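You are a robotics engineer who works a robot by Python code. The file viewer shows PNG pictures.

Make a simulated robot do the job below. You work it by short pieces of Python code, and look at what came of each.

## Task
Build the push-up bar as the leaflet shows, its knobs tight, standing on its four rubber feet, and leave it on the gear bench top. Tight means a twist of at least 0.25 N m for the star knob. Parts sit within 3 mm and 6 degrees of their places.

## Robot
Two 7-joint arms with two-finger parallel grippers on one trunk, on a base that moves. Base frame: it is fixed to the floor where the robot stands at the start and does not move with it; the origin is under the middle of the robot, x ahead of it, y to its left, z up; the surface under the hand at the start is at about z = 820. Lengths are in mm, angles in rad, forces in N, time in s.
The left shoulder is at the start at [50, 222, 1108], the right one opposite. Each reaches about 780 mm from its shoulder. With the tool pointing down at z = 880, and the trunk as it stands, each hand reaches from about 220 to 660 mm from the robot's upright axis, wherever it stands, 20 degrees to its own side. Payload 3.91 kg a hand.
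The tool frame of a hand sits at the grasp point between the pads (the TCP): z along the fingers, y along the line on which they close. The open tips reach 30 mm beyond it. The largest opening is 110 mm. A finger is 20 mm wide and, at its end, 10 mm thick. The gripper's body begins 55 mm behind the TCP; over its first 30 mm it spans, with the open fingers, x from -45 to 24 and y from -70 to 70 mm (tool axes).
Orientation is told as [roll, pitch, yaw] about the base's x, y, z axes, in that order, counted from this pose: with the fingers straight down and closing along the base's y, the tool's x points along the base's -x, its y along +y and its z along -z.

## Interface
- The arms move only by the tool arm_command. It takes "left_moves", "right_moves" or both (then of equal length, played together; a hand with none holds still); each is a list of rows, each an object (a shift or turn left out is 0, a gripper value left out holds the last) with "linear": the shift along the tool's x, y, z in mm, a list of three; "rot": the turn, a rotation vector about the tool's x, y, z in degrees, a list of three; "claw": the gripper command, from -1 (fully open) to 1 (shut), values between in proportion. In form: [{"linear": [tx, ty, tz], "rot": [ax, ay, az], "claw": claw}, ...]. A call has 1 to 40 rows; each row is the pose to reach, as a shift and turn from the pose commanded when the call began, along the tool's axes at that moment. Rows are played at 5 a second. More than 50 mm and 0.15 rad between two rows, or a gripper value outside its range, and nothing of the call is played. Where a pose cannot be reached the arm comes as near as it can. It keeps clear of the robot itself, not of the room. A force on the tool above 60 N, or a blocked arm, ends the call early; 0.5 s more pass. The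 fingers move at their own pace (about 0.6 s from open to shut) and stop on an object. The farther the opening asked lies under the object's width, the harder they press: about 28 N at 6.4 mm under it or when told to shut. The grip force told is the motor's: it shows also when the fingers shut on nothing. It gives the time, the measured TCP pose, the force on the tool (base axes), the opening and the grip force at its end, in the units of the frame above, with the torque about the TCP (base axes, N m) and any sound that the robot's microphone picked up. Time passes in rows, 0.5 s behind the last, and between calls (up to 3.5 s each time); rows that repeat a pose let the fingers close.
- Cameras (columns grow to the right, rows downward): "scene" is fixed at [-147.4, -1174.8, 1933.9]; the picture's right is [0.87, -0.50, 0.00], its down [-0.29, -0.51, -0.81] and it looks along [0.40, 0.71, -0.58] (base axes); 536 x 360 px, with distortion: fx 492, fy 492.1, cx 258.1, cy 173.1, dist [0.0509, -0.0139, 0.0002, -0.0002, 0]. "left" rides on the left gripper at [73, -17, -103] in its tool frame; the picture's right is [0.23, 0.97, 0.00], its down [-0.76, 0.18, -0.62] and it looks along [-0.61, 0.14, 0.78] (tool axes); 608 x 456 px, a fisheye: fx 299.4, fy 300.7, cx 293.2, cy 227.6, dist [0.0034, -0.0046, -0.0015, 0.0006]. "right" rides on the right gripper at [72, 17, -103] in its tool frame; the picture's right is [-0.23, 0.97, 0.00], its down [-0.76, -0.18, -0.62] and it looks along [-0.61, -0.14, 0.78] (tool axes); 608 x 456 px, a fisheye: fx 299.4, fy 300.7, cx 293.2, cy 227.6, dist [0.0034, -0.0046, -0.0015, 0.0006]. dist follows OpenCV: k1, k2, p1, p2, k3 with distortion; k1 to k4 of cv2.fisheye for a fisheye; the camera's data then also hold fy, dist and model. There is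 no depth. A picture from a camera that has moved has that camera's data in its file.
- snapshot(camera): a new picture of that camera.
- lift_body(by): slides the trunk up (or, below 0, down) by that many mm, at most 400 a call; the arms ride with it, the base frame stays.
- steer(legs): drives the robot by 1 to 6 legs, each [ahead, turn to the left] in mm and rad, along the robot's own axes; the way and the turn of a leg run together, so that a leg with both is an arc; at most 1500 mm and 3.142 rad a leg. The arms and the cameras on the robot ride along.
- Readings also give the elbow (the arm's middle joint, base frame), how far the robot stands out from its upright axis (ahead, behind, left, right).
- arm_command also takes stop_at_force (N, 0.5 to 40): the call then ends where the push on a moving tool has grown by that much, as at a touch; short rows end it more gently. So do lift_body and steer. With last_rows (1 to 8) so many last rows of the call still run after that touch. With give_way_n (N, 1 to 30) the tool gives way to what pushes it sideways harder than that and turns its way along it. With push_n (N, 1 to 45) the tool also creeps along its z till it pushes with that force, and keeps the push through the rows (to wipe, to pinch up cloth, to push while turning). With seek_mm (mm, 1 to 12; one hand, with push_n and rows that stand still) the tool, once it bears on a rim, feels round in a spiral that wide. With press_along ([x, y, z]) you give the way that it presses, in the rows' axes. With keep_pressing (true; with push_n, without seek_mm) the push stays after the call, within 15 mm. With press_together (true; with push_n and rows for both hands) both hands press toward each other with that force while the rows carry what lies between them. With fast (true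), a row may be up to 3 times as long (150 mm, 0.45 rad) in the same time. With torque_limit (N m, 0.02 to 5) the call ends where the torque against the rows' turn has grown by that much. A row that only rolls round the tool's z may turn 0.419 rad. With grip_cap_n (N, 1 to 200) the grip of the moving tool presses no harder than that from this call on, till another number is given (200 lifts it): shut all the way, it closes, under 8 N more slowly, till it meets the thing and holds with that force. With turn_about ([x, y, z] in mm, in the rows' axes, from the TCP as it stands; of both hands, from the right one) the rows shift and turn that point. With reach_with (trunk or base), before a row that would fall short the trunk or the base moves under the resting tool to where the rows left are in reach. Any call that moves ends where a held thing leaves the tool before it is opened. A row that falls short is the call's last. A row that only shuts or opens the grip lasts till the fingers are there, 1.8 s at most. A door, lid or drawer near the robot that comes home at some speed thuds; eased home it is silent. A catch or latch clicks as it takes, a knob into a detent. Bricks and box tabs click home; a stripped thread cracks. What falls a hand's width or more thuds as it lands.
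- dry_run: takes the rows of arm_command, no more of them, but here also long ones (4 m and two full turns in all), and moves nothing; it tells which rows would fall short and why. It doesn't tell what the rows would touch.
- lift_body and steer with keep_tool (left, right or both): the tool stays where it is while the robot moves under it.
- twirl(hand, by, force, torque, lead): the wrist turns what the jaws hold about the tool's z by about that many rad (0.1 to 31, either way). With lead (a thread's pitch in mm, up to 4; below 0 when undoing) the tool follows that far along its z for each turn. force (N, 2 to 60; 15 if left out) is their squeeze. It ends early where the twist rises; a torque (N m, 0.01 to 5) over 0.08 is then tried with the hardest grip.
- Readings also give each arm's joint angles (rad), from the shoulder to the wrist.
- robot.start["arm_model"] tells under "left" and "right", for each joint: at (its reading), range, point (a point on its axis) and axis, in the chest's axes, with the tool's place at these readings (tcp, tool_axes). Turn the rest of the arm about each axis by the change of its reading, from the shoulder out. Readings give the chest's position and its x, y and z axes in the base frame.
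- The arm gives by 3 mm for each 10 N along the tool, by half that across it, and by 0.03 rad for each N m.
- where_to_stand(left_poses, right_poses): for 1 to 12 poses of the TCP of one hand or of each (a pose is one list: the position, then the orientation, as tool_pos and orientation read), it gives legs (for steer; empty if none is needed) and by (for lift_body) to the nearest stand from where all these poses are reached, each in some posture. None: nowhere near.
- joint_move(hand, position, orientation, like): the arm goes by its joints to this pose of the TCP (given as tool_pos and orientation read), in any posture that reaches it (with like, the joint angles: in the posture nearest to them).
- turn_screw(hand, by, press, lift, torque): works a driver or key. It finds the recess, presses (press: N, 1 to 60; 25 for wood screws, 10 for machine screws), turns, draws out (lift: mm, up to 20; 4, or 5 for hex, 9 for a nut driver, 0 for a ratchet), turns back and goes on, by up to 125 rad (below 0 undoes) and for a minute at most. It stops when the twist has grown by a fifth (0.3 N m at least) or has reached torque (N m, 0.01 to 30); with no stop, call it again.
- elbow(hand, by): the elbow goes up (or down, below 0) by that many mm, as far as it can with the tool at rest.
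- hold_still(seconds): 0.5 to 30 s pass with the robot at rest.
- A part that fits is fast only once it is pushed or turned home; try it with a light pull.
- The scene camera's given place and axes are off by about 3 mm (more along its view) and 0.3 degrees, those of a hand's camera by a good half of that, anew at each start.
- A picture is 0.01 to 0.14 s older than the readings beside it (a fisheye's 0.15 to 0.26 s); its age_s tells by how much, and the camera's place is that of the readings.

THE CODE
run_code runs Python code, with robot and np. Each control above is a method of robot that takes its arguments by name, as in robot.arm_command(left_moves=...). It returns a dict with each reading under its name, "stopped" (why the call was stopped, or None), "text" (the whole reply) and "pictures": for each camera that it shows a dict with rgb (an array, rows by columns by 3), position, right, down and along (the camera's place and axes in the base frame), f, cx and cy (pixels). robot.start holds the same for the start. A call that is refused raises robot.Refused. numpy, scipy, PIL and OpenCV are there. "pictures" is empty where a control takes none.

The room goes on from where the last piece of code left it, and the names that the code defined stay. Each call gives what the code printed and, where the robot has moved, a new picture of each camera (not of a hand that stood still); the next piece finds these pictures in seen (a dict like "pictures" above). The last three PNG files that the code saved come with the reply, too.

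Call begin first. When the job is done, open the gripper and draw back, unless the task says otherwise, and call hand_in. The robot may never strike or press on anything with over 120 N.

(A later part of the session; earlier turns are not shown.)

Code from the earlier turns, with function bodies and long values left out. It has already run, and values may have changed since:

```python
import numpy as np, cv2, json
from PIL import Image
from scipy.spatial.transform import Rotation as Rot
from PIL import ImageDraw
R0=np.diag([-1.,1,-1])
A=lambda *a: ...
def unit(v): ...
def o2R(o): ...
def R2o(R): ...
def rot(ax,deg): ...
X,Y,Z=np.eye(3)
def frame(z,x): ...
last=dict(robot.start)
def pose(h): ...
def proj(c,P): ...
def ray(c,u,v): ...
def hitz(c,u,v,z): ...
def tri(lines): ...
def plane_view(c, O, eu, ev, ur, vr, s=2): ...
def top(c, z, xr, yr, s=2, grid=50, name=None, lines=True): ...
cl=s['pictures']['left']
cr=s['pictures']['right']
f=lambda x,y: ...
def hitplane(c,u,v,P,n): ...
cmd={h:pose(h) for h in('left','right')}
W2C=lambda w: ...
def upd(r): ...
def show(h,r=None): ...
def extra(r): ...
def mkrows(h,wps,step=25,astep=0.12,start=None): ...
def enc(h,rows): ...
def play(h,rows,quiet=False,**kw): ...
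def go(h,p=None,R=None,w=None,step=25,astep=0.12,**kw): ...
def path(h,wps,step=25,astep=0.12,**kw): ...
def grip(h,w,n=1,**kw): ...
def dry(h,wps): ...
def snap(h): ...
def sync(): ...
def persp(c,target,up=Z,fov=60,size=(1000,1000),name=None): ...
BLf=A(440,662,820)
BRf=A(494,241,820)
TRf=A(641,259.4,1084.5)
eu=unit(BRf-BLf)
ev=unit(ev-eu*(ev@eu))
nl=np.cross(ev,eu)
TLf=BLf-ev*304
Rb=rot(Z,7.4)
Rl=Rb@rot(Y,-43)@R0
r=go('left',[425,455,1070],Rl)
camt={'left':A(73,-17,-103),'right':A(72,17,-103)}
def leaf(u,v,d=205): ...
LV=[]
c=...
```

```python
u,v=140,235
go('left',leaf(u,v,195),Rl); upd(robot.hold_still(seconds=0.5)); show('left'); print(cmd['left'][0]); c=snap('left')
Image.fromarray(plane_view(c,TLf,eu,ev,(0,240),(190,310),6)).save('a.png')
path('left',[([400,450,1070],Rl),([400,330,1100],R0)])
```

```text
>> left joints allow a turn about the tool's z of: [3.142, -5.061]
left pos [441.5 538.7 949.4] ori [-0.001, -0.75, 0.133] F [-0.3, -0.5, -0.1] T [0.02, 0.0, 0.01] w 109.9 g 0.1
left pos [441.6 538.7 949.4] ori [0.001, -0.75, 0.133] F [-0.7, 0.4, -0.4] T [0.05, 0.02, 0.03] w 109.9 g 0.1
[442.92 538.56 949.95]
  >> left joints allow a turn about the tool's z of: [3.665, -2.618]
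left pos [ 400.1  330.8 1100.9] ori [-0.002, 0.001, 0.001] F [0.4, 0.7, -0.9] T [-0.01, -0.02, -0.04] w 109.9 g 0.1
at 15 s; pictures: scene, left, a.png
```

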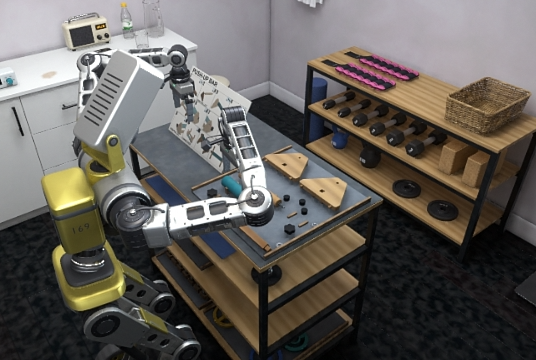

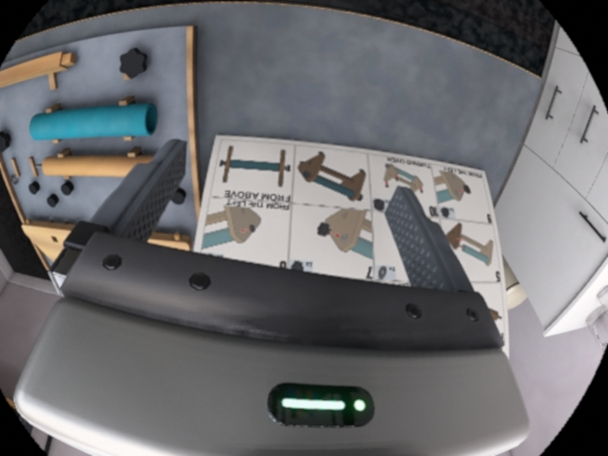

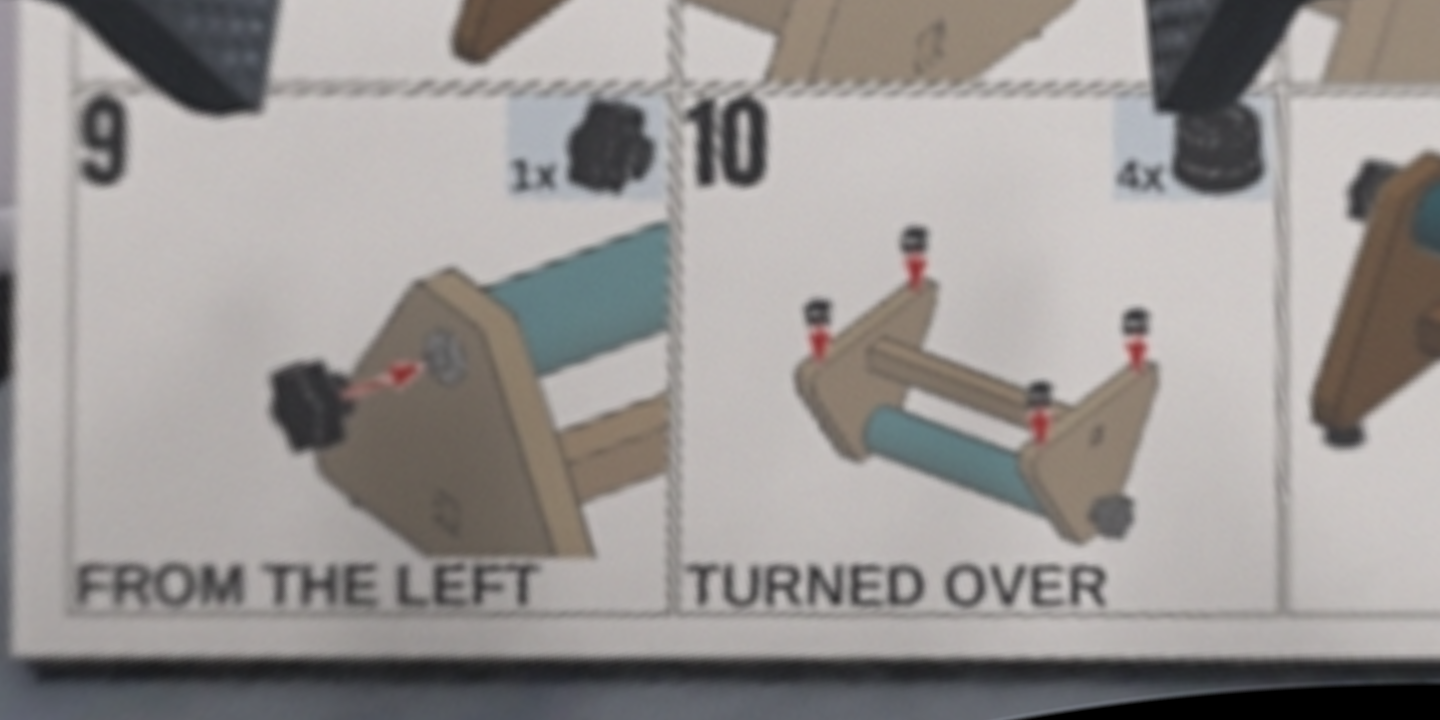

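```python
def B(a,b,z): return Rb@A(a,b,z)
def iB(p): return Rb.T@np.array(p,float)
Xb,Yb=Rb[:,0],Rb[:,1]
Rd=Rb@R0
def topb(c,z,xr,yr,s=2,grid=50,name=None,lines=True):
    im=Image.fromarray(plane_view(c,B(xr[1],yr[1],z),-Yb,-Xb,(0,yr[1]-yr[0]),(0,xr[1]-xr[0]),s))
    d=ImageDraw.Draw(im,'RGBA')
    if grid:
        for x in np.arange(np.ceil(xr[0]/grid)*grid,xr[1]+1e-6,grid):
            r=(xr[1]-x)*s; d.line([(0,r),(im.width if lines else 12,r)],fill=(255,255,0,80)); d.text((2,r+1),'%g'%x,fill=(255,0,0,255),font_size=14)
        for y in np.arange(np.ceil(yr[0]/grid)*grid,yr[1]+1e-6,grid):
            r=(yr[1]-y)*s; d.line([(r,0),(r,im.height if lines else 12)],fill=(255,255,0,80)); d.text((r+2,2),'%g'%y,fill=(255,0,0,255),font_size=14)
    if name: im.save(name)
    return im
def look(h,t=0.5):
    upd(robot.hold_still(seconds=t)); return snap(h)
_extra=extra
def extra(r):
    keys=('t:','left_','right_','trunk travel','robot x','stands out','chest ')
    ex=[l for l in r['text'].split('\n') if l.strip() and not l.startswith(keys) and 'joints allow a turn' not in l]
    if ex: print('  >>',' | '.join(ex))
V={}
go('right',B(470,-170,990),Rd); V['r1']=look('right')
go('right',B(680,-170,990),Rd); V['r2']=look('right')
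go('right',B(660,30,990),Rd); V['r3']=look('right')
topb(V['r1'],822,(370,700),(-330,0),3.3,50,'a.png')
topb(V['r2'],822,(570,900),(-330,20),3.3,50,'b.png')
topb(V['r3'],822,(560,900),(-150,200),3.3,50,'c.png')
```

```text
right pos [ 486.4 -106.1  992.2] ori [-0.002, 0.004, 0.13] F [-0.6, 0.3, 0.3] T [-0.01, -0.01, 0.01] w 110.0 g 0.0
  [stopped=None err=79.9 ae=0.003]
  >> right hand out of reach, approached as far as the arm can: row 6 (row 6: the arm is stretched; short by 11.0 mm and 0.0 rad)
right pos [616.9 -90.4 989.7] ori [-0.002, -0.001, 0.127] F [-0.4, 0.1, -0.3] T [-0.01, 0.02, 0.02] w 110.0 g 0.1
  [stopped=None err=203.6 ae=0.003]
  >> right hand out of reach, approached as far as the arm can: row 1 (row 1: joint 7 at its end (1 is at the shoulder); short by 18.0 mm and 0.0 rad)
right pos [616.8 -86.  989.4] ori [-0.002, -0.001, 0.127] F [-0.2, 0.0, 0.5] T [-0.01, 0.01, 0.0] w 110.0 g 0.1
at 20 s; pictures: scene, right, a.png, b.png, c.png
```

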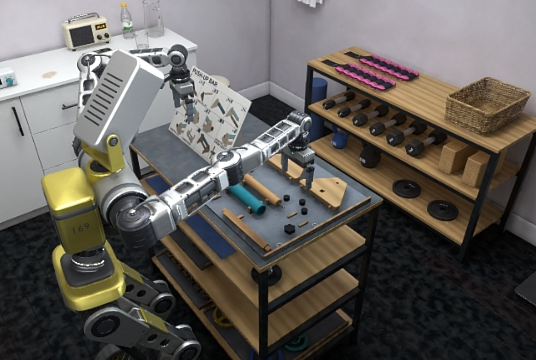

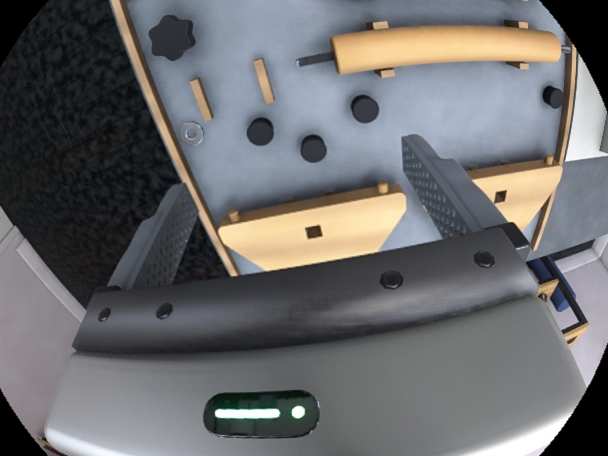

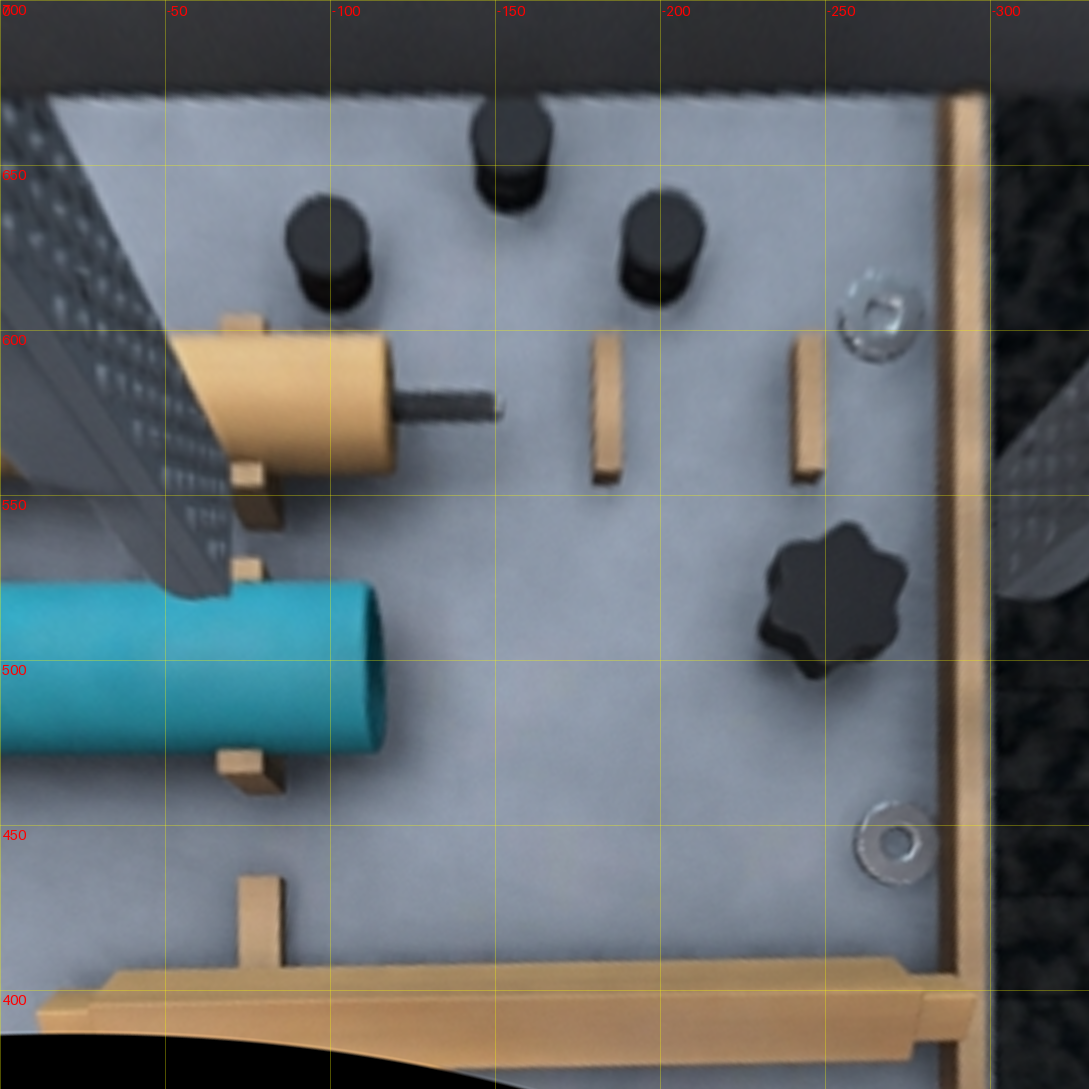

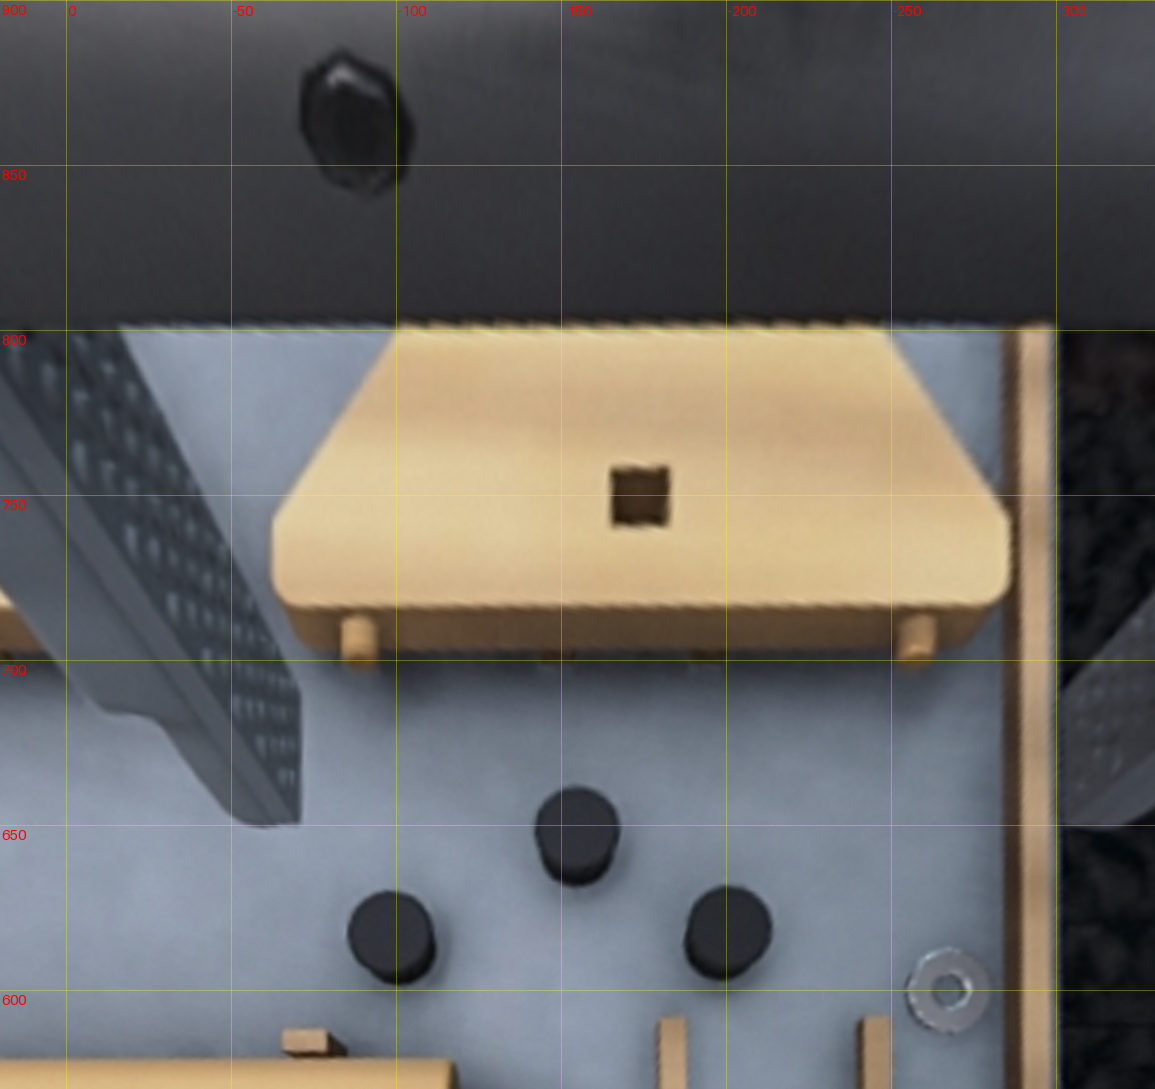

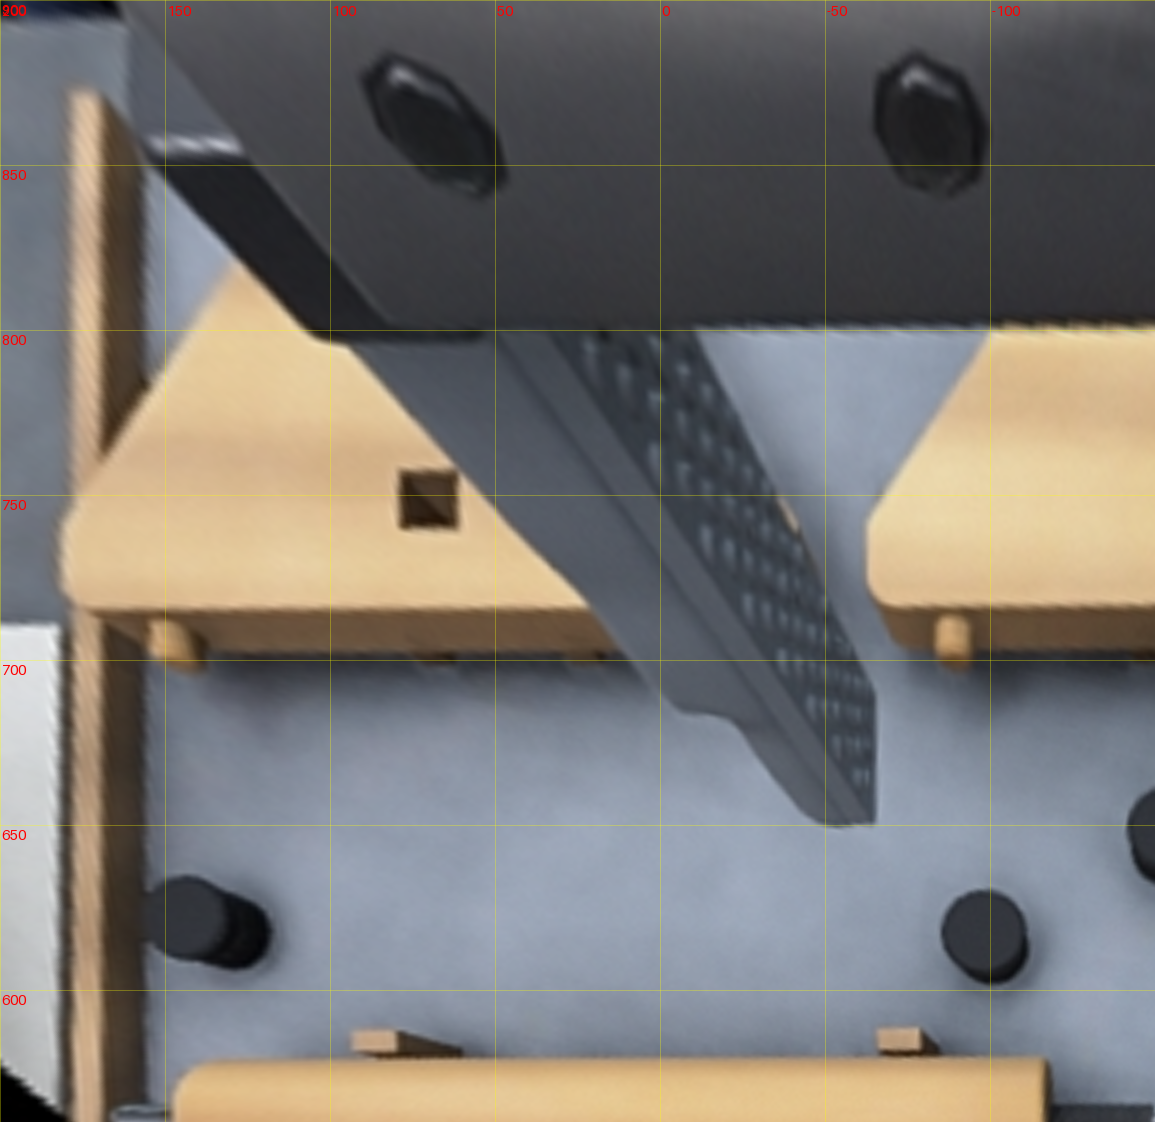

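```python
import time
print(last['text'])
AM=robot.start['arm_model']
class Arm:
    def __init__(s,h):
        m=AM[h]; s.h=h; s.q0=np.array(m['at']); s.lim=np.array(m['range']); s.P=np.array(m['point']); s.W=np.array([unit(a) for a in m['axis']])
        s.t=np.array(m['tcp']); U,_,Vt=np.linalg.svd(np.array(m['tool_axes']).T); s.R=U@Vt
        s.K=[np.array([[0,-w[2],w[1]],[w[2],0,-w[0]],[-w[1],w[0],0]]) for w in s.W]
    def fk(s,q):
        R=np.eye(3); t=np.zeros(3); Ps=[];Ws=[]
        for i in range(7):
            Ps.append(R@s.P[i]+t); Ws.append(R@s.W[i])
            a=q[i]-s.q0[i]; K=s.K[i]; Ri=np.eye(3)+np.sin(a)*K+(1-np.cos(a))*K@K
            t=t+R@(s.P[i]-Ri@s.P[i]); R=R@Ri
        return R@s.t+t,R@s.R,np.array(Ps),np.array(Ws)
    def ik(s,p,R,q,it=60,center=0.0):
        q=np.array(q,float); lo,hi=s.lim[:,0]+.03,s.lim[:,1]-.03; mid=(lo+hi)/2
        for k in range(it):
            t,Q,Ps,Ws=s.fk(q)
            e=np.r_[(p-t)/300,Rot.from_matrix(R@Q.T).as_rotvec()]
            if np.linalg.norm(e)<5e-4 and (center==0 or k>12): break
            J=np.vstack([np.cross(Ws,t-Ps).T/300,Ws.T])
            act=np.ones(7)
            for _ in range(2):
                Ja=J*act; Jp=Ja.T@np.linalg.inv(Ja@Ja.T+2e-4*np.eye(6)+0.02*(e@e)*np.eye(6))
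                dq=Jp@e
                if center and k<it-15:
                    g=-((q-mid)/(hi-lo)*2)**3*center; dq=dq+(np.eye(7)-Jp@Ja)@(g*act)
                bad=((q<=lo)&(dq<0))|((q>=hi)&(dq>0))
                if not bad.any(): break
                act=act*(~bad)
            m=np.abs(dq).max(); dq*=min(1,0.35/(m+1e-9))
            q=np.clip(q+dq,lo,hi)
        t,Q,Ps,Ws=s.fk(q)
        return q,np.linalg.norm(p-t),np.linalg.norm(Rot.from_matrix(R@Q.T).as_rotvec()),Ps
ARM={h:Arm(h) for h in('left','right')}
def chest(): return np.array(last['chest position']),np.array(last['chest axes']).T
def Q(h): return np.array(last[h+'_joint angles'])
for h in ARM:
    t,R,Ps,Ws=ARM[h].fk(Q(h)); c0,C=chest(); print(h,C@t+c0,pose(h)[0],'\n',Ps+c0)
    print(np.linalg.norm(Ps[3]-Ps[1]),np.linalg.norm(Ps[5]-Ps[3]),np.linalg.norm(t-Ps[5]))
Image.fromarray(seen['scene']['rgb']).crop((170,110,400,290)).resize((1150,900),Image.LANCZOS).save('a.png')
```

```text
t: 20.0
left_tool_pos: [400.2, 330.9, 1101.0]
left_orientation: [-0.004, 0.001, 0.001]
left_ft_force: [-0.1, 0.8, 0.1]
left_mean force: [-0.11, 0.58, 0.26]
left_torque: [-0.02, -0.01, -0.05]
left_grip_width: 109.9
left_grasp_force: 0.0
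left_joint angles: [-0.517, 2.142, 0.799, 1.737, 2.091, -1.67, 0.55]
left_elbow: [147.6, 464.6, 1249.4]
right_tool_pos: [616.7, -85.6, 989.4]
right_orientation: [-0.002, -0.001, 0.127]
right_ft_force: [-0.5, -0.1, -0.8]
right_mean force: [0.12, -0.02, 0.12]
right_torque: [0.0, 0.0, 0.01]
right_grip_width: 110.0
right_grasp_force: 0.1
right_joint angles: [1.696, -0.182, -1.583, 0.11, -1.524, 1.689, -2.974]
right_elbow: [335.7, -147.5, 1143.0]
trunk travel left (down, up): [-350.0, 132.0]
robot x, y, heading: [2.4, -1.4, -0.001]
stands out: [663.0, 293.0, 537.0, 293.0]
chest position: [-0.5, 0.1, 1108.4]
chest axes: [[1.0, 0.0, 0.0], [0.0, 1.0, 0.0], [0.0, 0.0, 1.0]]
left [ 399.37  329.84 1100.35] [ 400.2  330.9 1101. ] 
 [[  49.5   157.9  1108.4 ]
 [  49.5   222.3  1108.4 ]
 [  73.38  297.49 1150.35]
 [ 147.12  464.91 1251.87]
 [ 233.48  432.23 1270.89]
 [ 399.48  330.12 1290.35]
 [ 399.42  330.04 1235.35]]
298.2845675145305 288.6769892220457 190.00002631590644
right [615.92 -85.08 989.24] [616.7 -85.6 989.4] 
 [[  49.5  -157.7  1108.4 ]
 [  49.5  -222.1  1108.4 ]
 [ 136.69 -205.99 1119.41]
 [ 336.39 -148.6  1144.27]
 [ 429.59 -141.19 1156.13]
 [ 615.76  -84.8  1179.24]
 [ 615.79  -84.88 1124.24]]
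298.3213204391973 288.6830193168424 189.99999875304255
at 20 s; pictures: a.png
```

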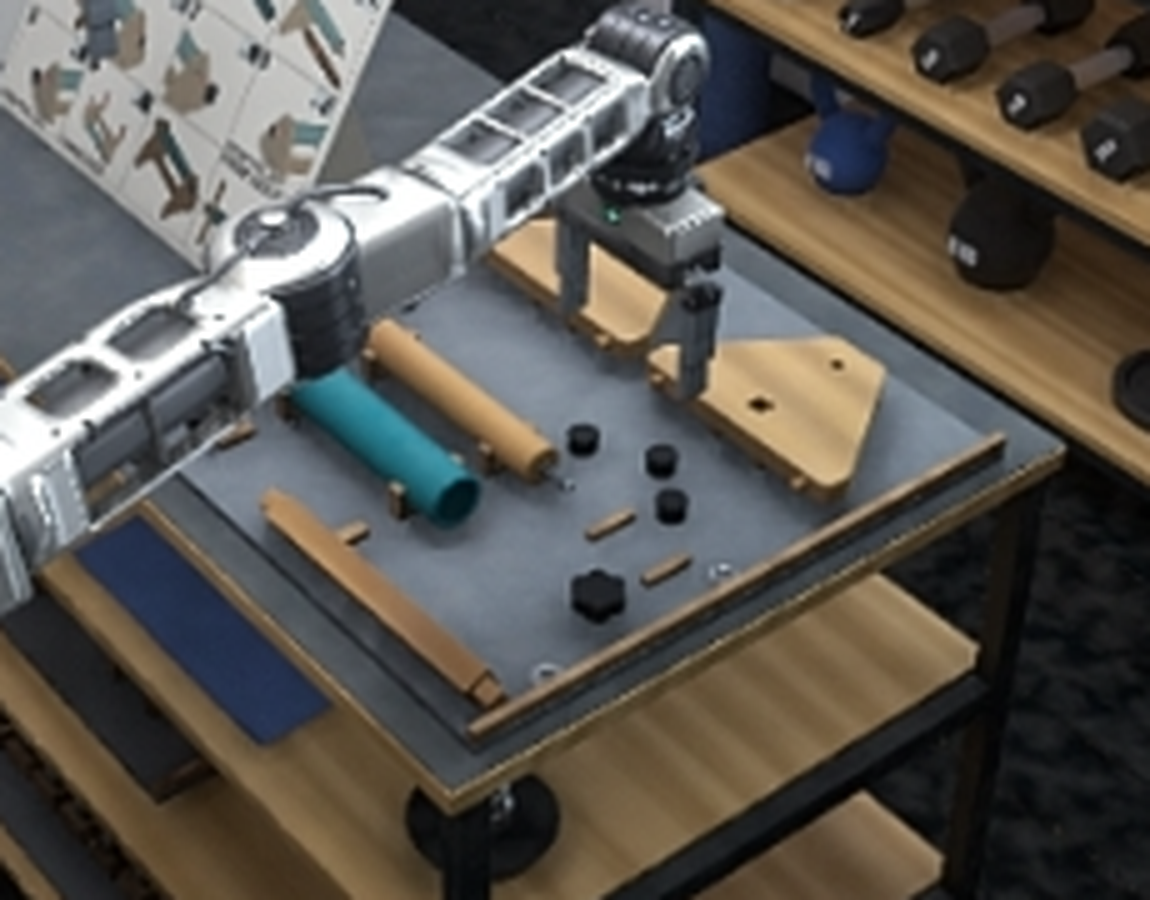

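```python
def sols(h,p,R,n=40,ch=None,seed=0):
    c0,C=ch or chest(); a=ARM[h]; rng=np.random.default_rng(seed); out=[]
    for i in range(n):
        q=rng.uniform(a.lim[:,0],a.lim[:,1]) if i else Q(h)
        q,e,ae,Ps=a.ik(C.T@(np.array(p)-c0),C.T@R,q,it=70,center=0.15)
        if e<1.5 and ae<0.01:
            m=np.minimum(q-a.lim[:,0],a.lim[:,1]-q).min()
            if not any(np.abs(q-o[1]).max()<0.4 for o in out): out.append((m,q,C@Ps[3]+c0))
    return sorted(out,key=lambda o:-o[0])
for o in sols('right',B(480,-150,1050),Rd): print(o)
r=go('right',B(520,-170,1040),Rd); print(Q('right'))
```

```text
(np.float64(0.3776458660206907), array([ 1.97,  0.36, -1.75,  1.34,  1.94, -1.63,  0.82]), array([ 313.57, -309.98, 1215.83]))
(np.float64(0.2426126033812961), array([ 1.82,  0.37, -1.52,  1.34, -1.37,  1.76, -2.28]), array([ 324.59, -312.05, 1180.73]))
(np.float64(0.12228325367962256), array([ 1.7 ,  0.36, -1.32,  1.34,  1.62, -1.88,  0.88]), array([ 332.3 , -307.53, 1149.91]))
right pos [ 535.2 -102.6 1042.2] ori [0.005, 0.003, 0.132] F [0.6, 0.2, -0.2] T [-0.01, 0.02, 0.04] w 110.0 g 0.0
[ 1.79  0.32 -1.51  1.13 -1.43  1.77 -2.44]
at 21 s; pictures: scene, right
```

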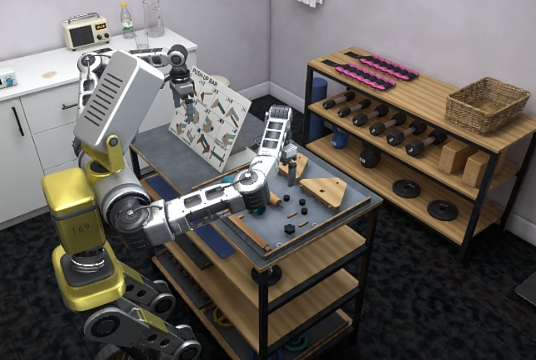

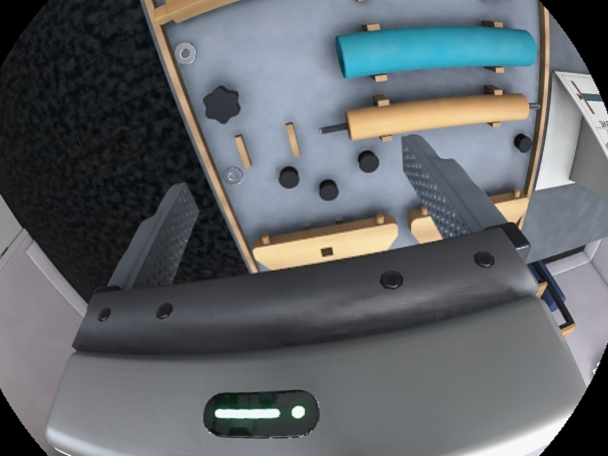

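```python
def Rp(pitch,yaw=0,roll=0): return Rb@rot(Z,yaw)@rot(Y,-pitch)@R0@rot(Z,roll)
go('right',B(690,-170,980),Rp(35)); V['r4']=look('right')
go('right',B(670,0,990),Rp(35,15)); V['r5']=look('right')
go('right',B(620,-190,950),Rp(60)); V['r6']=look('right')
topb(V['r4'],850,(660,930),(-330,-20),3.5,50,'a.png')
topb(V['r5'],850,(660,930),(-90,220),3.5,50,'b.png')
pv=persp(V['r6'],B(690,-170,835),fov=65,size=(1300,600),name='c.png')
```

```text
right pos [704.5 -79.9 982.7] ori [0.002, -0.606, 0.131] F [0.5, -0.1, 0.0] T [-0.03, -0.04, -0.02] w 110.0 g 0.1
right pos [662.1  87.4 992. ] ori [0.008, -0.609, 0.389] F [0.2, 0.6, -0.2] T [0.01, -0.02, 0.03] w 110.0 g 0.1
right pos [ 638.  -107.8  951.8] ori [0.008, -1.05, 0.125] F [-0.4, -0.1, 0.1] T [0.02, 0.03, 0.01] w 110.0 g 0.1
at 29 s; pictures: scene, right, a.png, b.png, c.png
```

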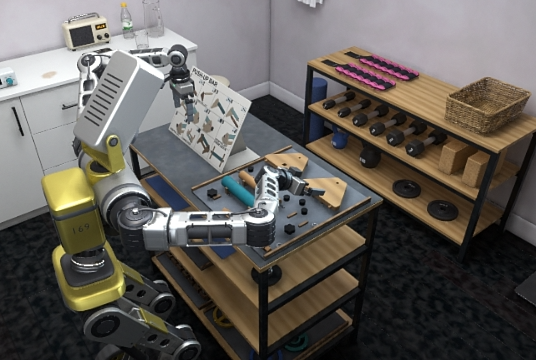

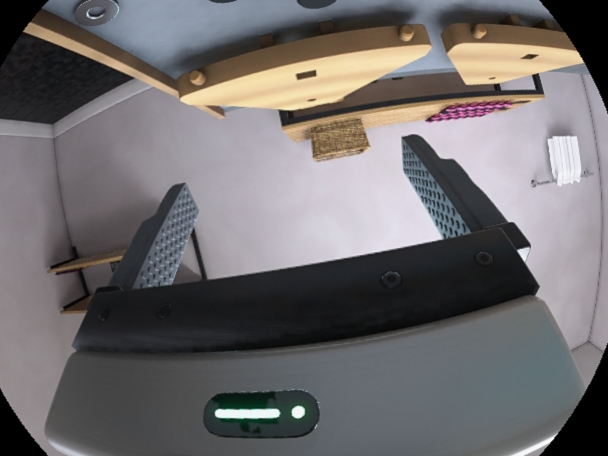

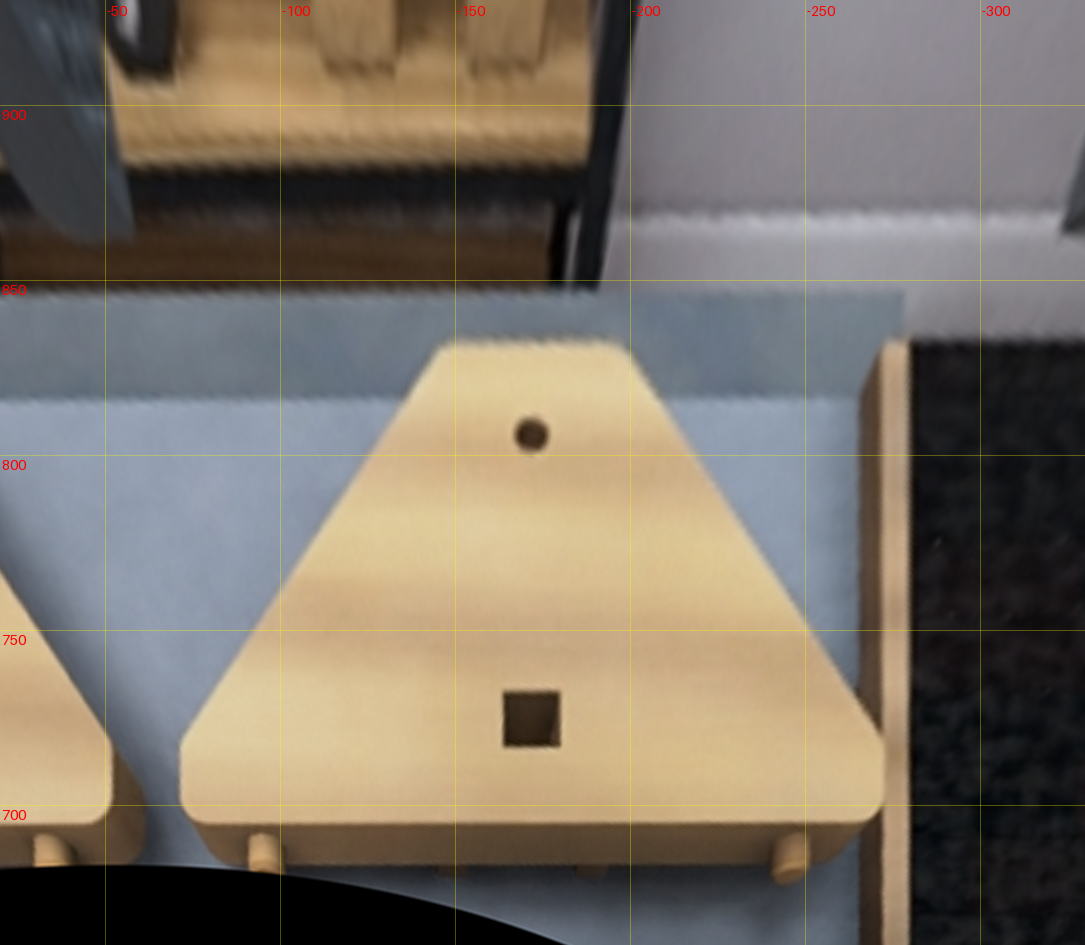

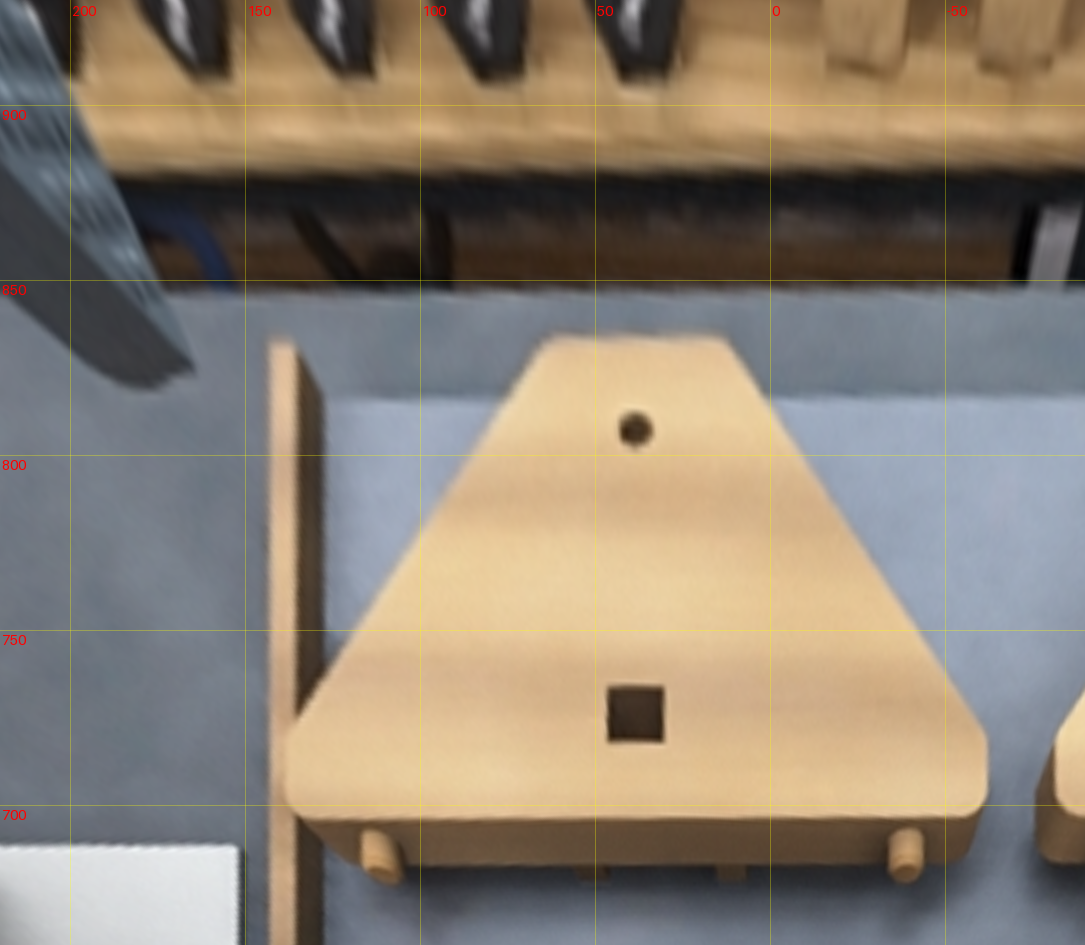

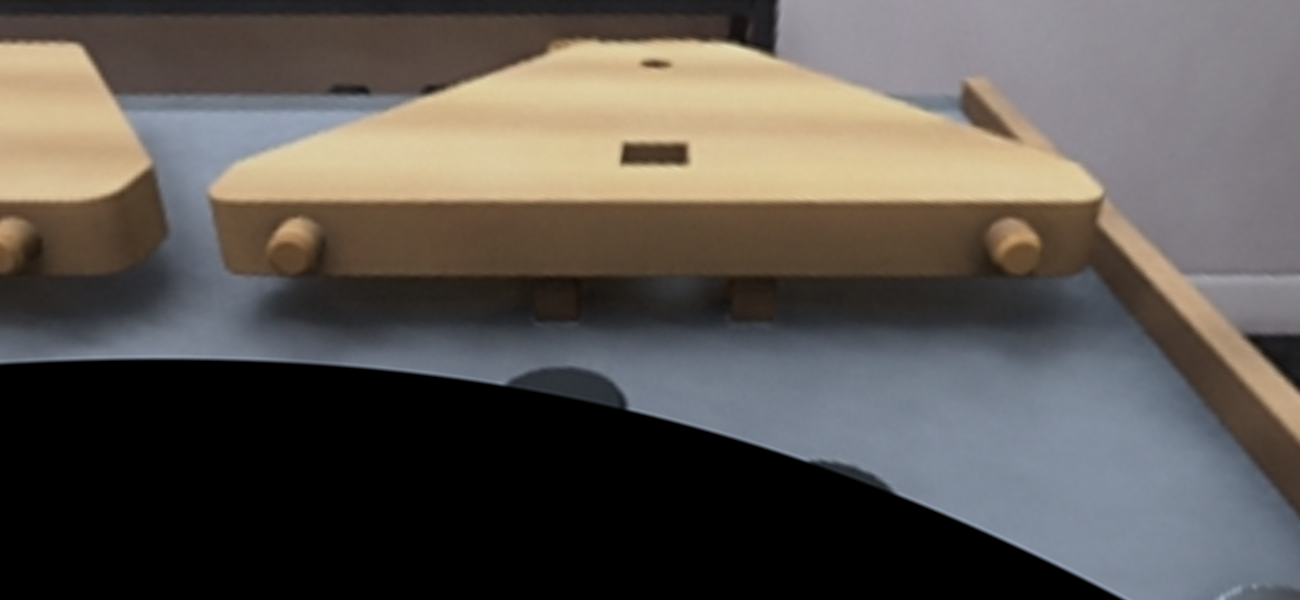

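```python
def L(c,z,xr,yr,s):
    def f(px,py):
        P=B(xr[1]-py/s,yr[1]-px/s,z); return (c['position'],unit(P-c['position']))
    return f
def LP(c): return lambda u,v:(c['position'],ray(c,u,v))
def T(name,*ls):
    P,e=tri(ls); print(name,iB(P),np.round(e,1)); return P
r1=L(V['r1'],822,(370,700),(-330,0),3.3); r2=L(V['r2'],822,(570,900),(-330,20),3.3); r3=L(V['r3'],822,(560,900),(-150,200),3.3)
r4=L(V['r4'],850,(660,930),(-330,-20),3.5); r5=L(V['r5'],850,(660,930),(-90,220),3.5); r6=LP(pv)
T('sq R',r2(640,496),r4(531,719),r6(655,154))
T('round R',r4(531,435),r6(656,63))
T('sq L',r3(428,499),r5(636,714))
T('rest foot',r2(557,660),r4(452,877),r6(556,321))
T('rest foot2',r2(709,660),r4(592,878),r6(752,321))
T('peg tip',r2(358,657),r6(291,256))
T('peg tip2',r2(914,657),r6(1014,255),r4(789,872))
T('rim end',r4(897,341),r6(972,77))
T('foot1 top',r1(328,236),r2(391,932)); T('foot2 top',r1(511,132),r2(577,828)); T('foot3 top',r1(663,229),r2(729,927))
T('washer2',r1(882,313),r2(948,990))
def Lw(c,z,xr,yr,s):
    def f(px,py):
        P=A(xr[1]-py/s,yr[1]-px/s,z); return (c['position'],unit(P-c['position']))
    return f
s0r=Lw(cr,822,(200,750),(-380,200),1.8); s0l=Lw(cl,822,(200,750),(-100,650),1.5)
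T('washer1',r1(896,843),s0r(742,487)); T('knob R top',r1(837,594),s0r(691,353))
T('knob L top',s0r(101,624),s0l(806,520))
T('stud tip',r1(500,406),s0r(500,279))
T('rail L tenon',s0r(305,638),s0l(963,530))
T('rail R shoulder',r1(912,1058),s0r(762,596))
for k in V: print(k,iB(V[k]['position']))
go('right',B(560,-170,1000),Rp(20))
```

```text
sq R [ 719.26 -170.91  857.68] [1.  1.1 0.1]
round R [ 794.22 -170.75  858.55] [0. 0.]
sq L [710.97  33.81 867.04] [0.9 0.9]
rest foot [ 695.64 -148.74  826.45] [1.3 1.3 0.1]
rest foot2 [ 694.97 -193.66  827.21] [1.5 1.4 0.7]
peg tip [684.7  -94.87 847.78] [0.5 0.5]
peg tip2 [ 681.74 -245.06  850.42] [1.1 1.  1. ]
rim end [ 847.89 -282.52  839.49] [1. 1.]
foot1 top [ 610.56 -102.99  843.16] [0.4 0.4]
foot2 top [ 639.73 -154.57  842.98] [0. 0.]
foot3 top [ 611.69 -196.89  844.04] [0. 0.]
washer2 [ 597.26 -262.88  832.31] [0. 0.]
washer1 [ 441.61 -264.12  838.64] [0.1 0.1]
knob R top [ 505.88 -240.81  853.69] [0.9 0.9]
knob L top [410.93  75.28 849.57] [0.8 0.8]
stud tip [ 565.11 -151.23  840.65] [0.5 0.5]
rail L tenon [392.45 -25.59 842.25] [1.1 1.1]
rail R shoulder [ 381.11 -263.6   847.69] [0.9 0.9]
r1 [ 396.14 -151.08 1095.2 ]
r2 [ 527.7  -151.33 1094.2 ]
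r3 [ 528.09 -145.23 1093.2 ]
r4 [ 569.79 -151.85 1025.4 ]
r5 [ 547.98  -14.6  1036.  ]
r6 [ 494.48 -171.92  940.9 ]
right pos [ 576.   -96.8 1002.9] ori [0.001, -0.345, 0.132] F [0.0, 0.0, -0.2] T [0.02, 0.01, 0.01] w 110.0 g 0.1
at 31 s; pictures: scene, right
```

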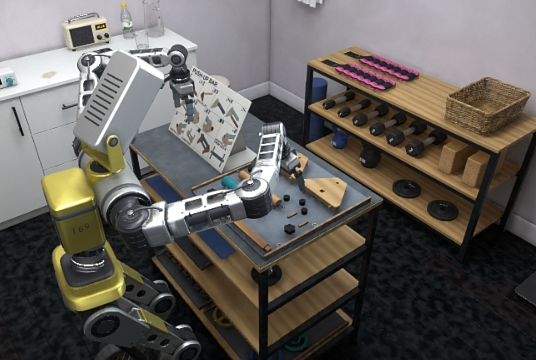

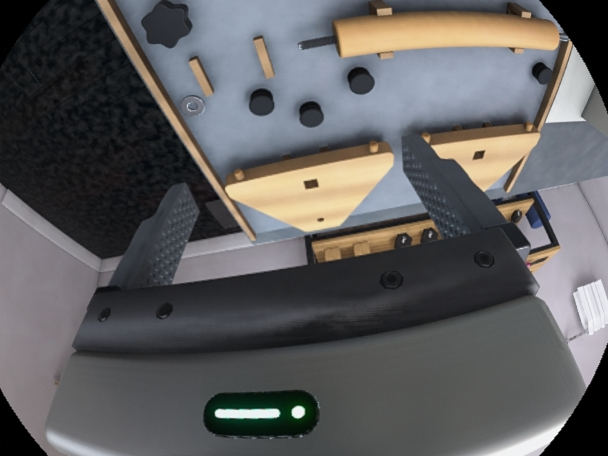

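```python
def viewpose(h,target,dirn,dist,xhint,off=14):
    # tool pose whose camera looks at target along dirn; tool x as near xhint as it can be
    F=frame(dirn,xhint); R=F@rot(Y,off)
    cam=np.array(target,float)-unit(dirn)*dist
    return cam-R@camt[h],R
def shot(h,t=0.5):
    upd(robot.hold_still(seconds=t)); c=dict(snap(h)); c['h']=h; c['tp']=pose(h); c['q']=Q(h); c['cmd']=(cmd[h][0].copy(),cmd[h][1].copy()); return c
def clear_leaf(p,R):
    pts=[A(sx*10,sy*65,30) for sx in(-1,1) for sy in(-1,1)]+[A(sx,sy,-55) for sx in(-45,24) for sy in(-70,70)]+[A(100,0,-103)]
    W=np.array([p+R@q for q in pts]); return ((W-TLf)@nl).min(),W[:,2].min()
Pc=TLf+eu*212+ev*160
CAL={'left':[],'right':[]}
plan=[]
for yaw,pit,roll,d in [(0,0,0,280),(0,0,50,280),(0,10,90,280),(0,0,30,240),(0,0,-50,280),(0,10,-85,280),(-30,0,0,290),(25,5,0,290),(0,30,0,290),(0,-18,0,290),(-20,22,-35,290),(15,20,35,290)]:
    dirn=rot(ev,-yaw)@rot(eu,-pit)@(-nl)
    p,R=viewpose('left',Pc,dirn,d,rot(dirn,roll)@ev)
    plan.append((p,R)); print(p,dirn,np.round(clear_leaf(p,R)))
r=dry('left',plan[:6]) if False else None
go('right',B(450,-230,1050),Rp(10))
for p,R in plan:
    rr=robot.dry_run(left_moves=enc('left',mkrows('left',[(p,R)],150,0.6)))
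    if 'short' in rr['text'] and 'no row' not in rr['text'].lower(): print('skip',rr['text'][:200]); continue
    go('left',p,R,quiet=True); CAL['left'].append(shot('left'))
print(len(CAL['left']),rr['text'])
go('left',[380,520,1150],Rd)
```

```text
[ 416.32  462.37 1065.05] [ 0.87  0.11 -0.49] [ 131. 1037.]
[ 419.93  421.25 1062.11] [ 0.87  0.11 -0.49] [131. 996.]
[ 428.55  400.5  1061.56] [ 0.77  0.1  -0.63] [115. 991.]
[ 455.29  441.92 1047.56] [ 0.87  0.11 -0.49] [ 91. 993.]
[ 398.36  489.4  1039.38] [ 0.87  0.11 -0.49] [131. 973.]
[ 397.91  490.47 1038.38] [ 0.77  0.1  -0.63] [120. 968.]
[ 424.34  548.   1054.5 ] [ 0.81 -0.4  -0.42] [  81. 1013.]
[ 435.5   391.75 1076.45] [ 0.69  0.51 -0.52] [ 103. 1035.]
[ 486.32  471.34 1117.27] [ 0.51  0.07 -0.86] [  98. 1086.]
[ 375.78  457.17 1024.31] [ 0.97  0.12 -0.2 ] [148. 978.]
[ 459.69  540.45 1086.4 ] [ 0.61 -0.24 -0.75] [  93. 1026.]
[ 474.15  402.51 1103.16] [ 0.59  0.32 -0.74] [ 107. 1044.]
right pos [ 476.  -170.7 1053.7] ori [0.005, -0.177, 0.133] F [0.0, -0.7, -0.3] T [-0.01, 0.04, 0.01] w 110.0 g 0.0
12 every row is in reach
left pos [ 380.4  522.8 1150.7] ori [-0.008, -0.005, 0.133] F [0.1, 0.3, -0.1] T [-0.02, 0.0, -0.03] w 109.9 g 0.1
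at 66 s; pictures: scene, right, left
```

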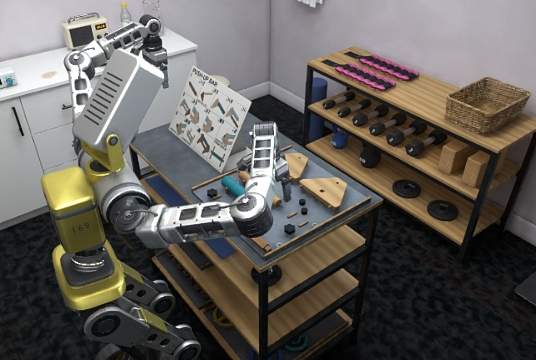

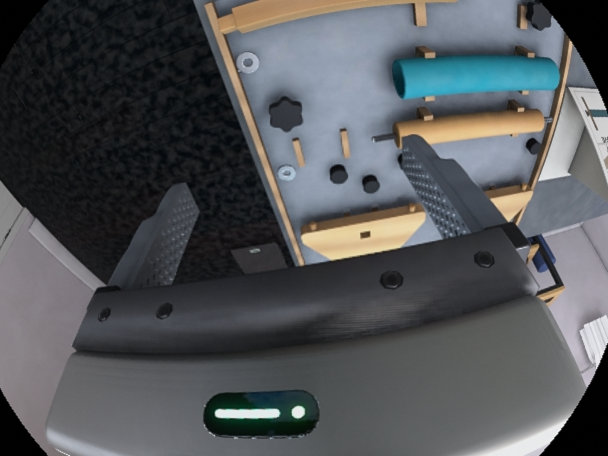

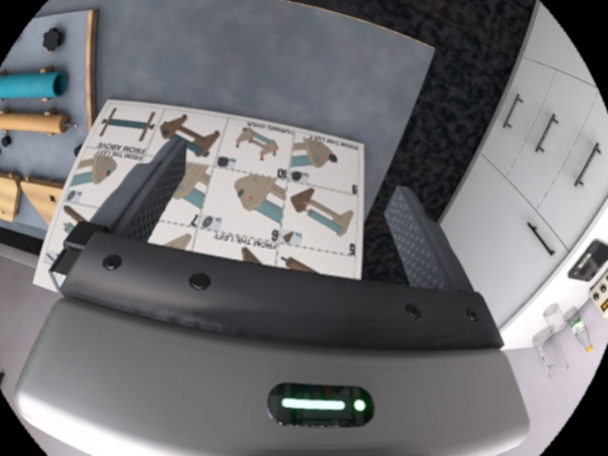

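```python
go('left',[330,620,1180],Rd)
Pc2=TLf+eu*320+ev*160
def ok(h,wps):
    rr=robot.dry_run(**{h+'_moves':enc(h,mkrows(h,wps,150,0.6))})
    if 'every row is in reach' in rr['text']: return True
    print('   dry:',rr['text'][:420]); return False
go('right',[430,100,1080],Rp(30,15))
for yaw,pit,roll,d in [(20,0,0,290),(15,0,45,280),(15,10,85,280),(10,0,20,240),(15,0,-50,280),(15,10,-85,280),(0,0,0,290),(38,5,0,300),(15,30,0,290),(20,-15,0,290),(25,22,-35,290),(30,20,35,290)]:
    dirn=rot(ev,-yaw)@rot(eu,-pit)@(-nl)
    p,R=viewpose('right',Pc2,dirn,d,rot(dirn,roll)@ev)
    cc=clear_leaf(p,R); print(p,np.round(cc))
    if cc[0]<55 or not ok('right',[(p,R)]): continue
    go('right',p,R,quiet=True); CAL['right'].append(shot('right'))
print(len(CAL['right']))
path('right',[([420,150,1080],Rp(30,15)),(B(450,-150,1050),Rp(10))])
```

```text
left pos [ 329.1  619.1 1180.2] ori [-0.008, -0.005, 0.133] F [-0.2, -0.7, 0.0] T [-0.02, 0.0, 0.0] w 109.9 g 0.0
right pos [ 430.4   99.6 1081. ] ori [0.002, -0.523, 0.391] F [0.3, -0.1, -0.5] T [0.02, 0.02, 0.01] w 110.0 g 0.0
[ 446.48  264.57 1061.28] [ 105. 1023.]
[ 444.68  254.88 1034.1 ] [103. 967.]
[ 443.6   252.41 1029.91] [105. 959.]
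[ 474.99  291.27 1033.77] [ 74. 983.]
   dry: right hand would fall short: row 2 (row 2: joint 2 at its end (1 is at the shoulder); short by 14.0 mm and 0.314 rad; no clear posture reaches the last pose from here; it does with the tool turned by [0.122, 0.14, 0.192] rad about the base axes; with reach_with the robot looks for a place from which the rows are in reach)
[ 432.08  318.81 1061.94] [ 122. 1000.]
   dry: right hand would fall short: row 2, 3, 4 (row 2: joint 2 at its end (1 is at the shoulder); short by 8.0 mm and 0.209 rad; no clear posture reaches the last pose from here; it does with the tool turned by [0.314, 0.105, 0.419] rad about the base axes; with reach_with the robot looks for a place from which the rows are in reach)
[ 433.43  339.84 1067.56] [121. 998.]
   dry: right hand would fall short: row 2, 3, 4, 5 (row 2: joint 2 at its end (1 is at the shoulder); short by 7.0 mm and 0.175 rad; no clear posture reaches the last pose from here; with reach_with the robot looks for a place from which the rows are in reach)
[ 425.05  320.32 1069.21] [ 141. 1041.]
   dry: right hand would fall short: row 2, 3 (row 2: joint 2 at its end (1 is at the shoulder); short by 22.0 mm and 0.401 rad; no clear posture reaches the last pose from here; with reach_with the robot looks for a place from which the rows are in reach)
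[ 483.23  220.91 1062.03] [  65. 1016.]
[ 515.1   299.31 1112.72] [  74. 1073.]
   dry: right hand would fall short: row 1 (row 1: joint 2 at its end (1 is at the shoulder); short by 54.0 mm and 0.314 rad; no clear posture reaches the last pose from here; with reach_with the robot looks for a place from which the rows are in reach)
[ 419.65  259.15 1023.6 ] [111. 981.]
[ 492.89  296.22 1105.34] [  73. 1062.]
   dry: right hand would fall short: row 2 (row 2: joint 2 at its end (1 is at the shoulder); short by 54.0 mm and 0.419 rad; no clear posture reaches the last pose from here; it does with the tool turned by [0.419, -0.297, 0.105] rad about the base axes; with reach_with the robot looks for a place from which the rows are in reach)
[ 508.1   236.33 1074.38] [  70. 1011.]
6
right pos [ 467.2  -94.3 1047.8] ori [0.003, -0.172, 0.131] F [0.6, -0.4, 0.5] T [0.01, -0.01, 0.01] w 110.0 g 0.1
at 89 s; pictures: scene, right, left
```

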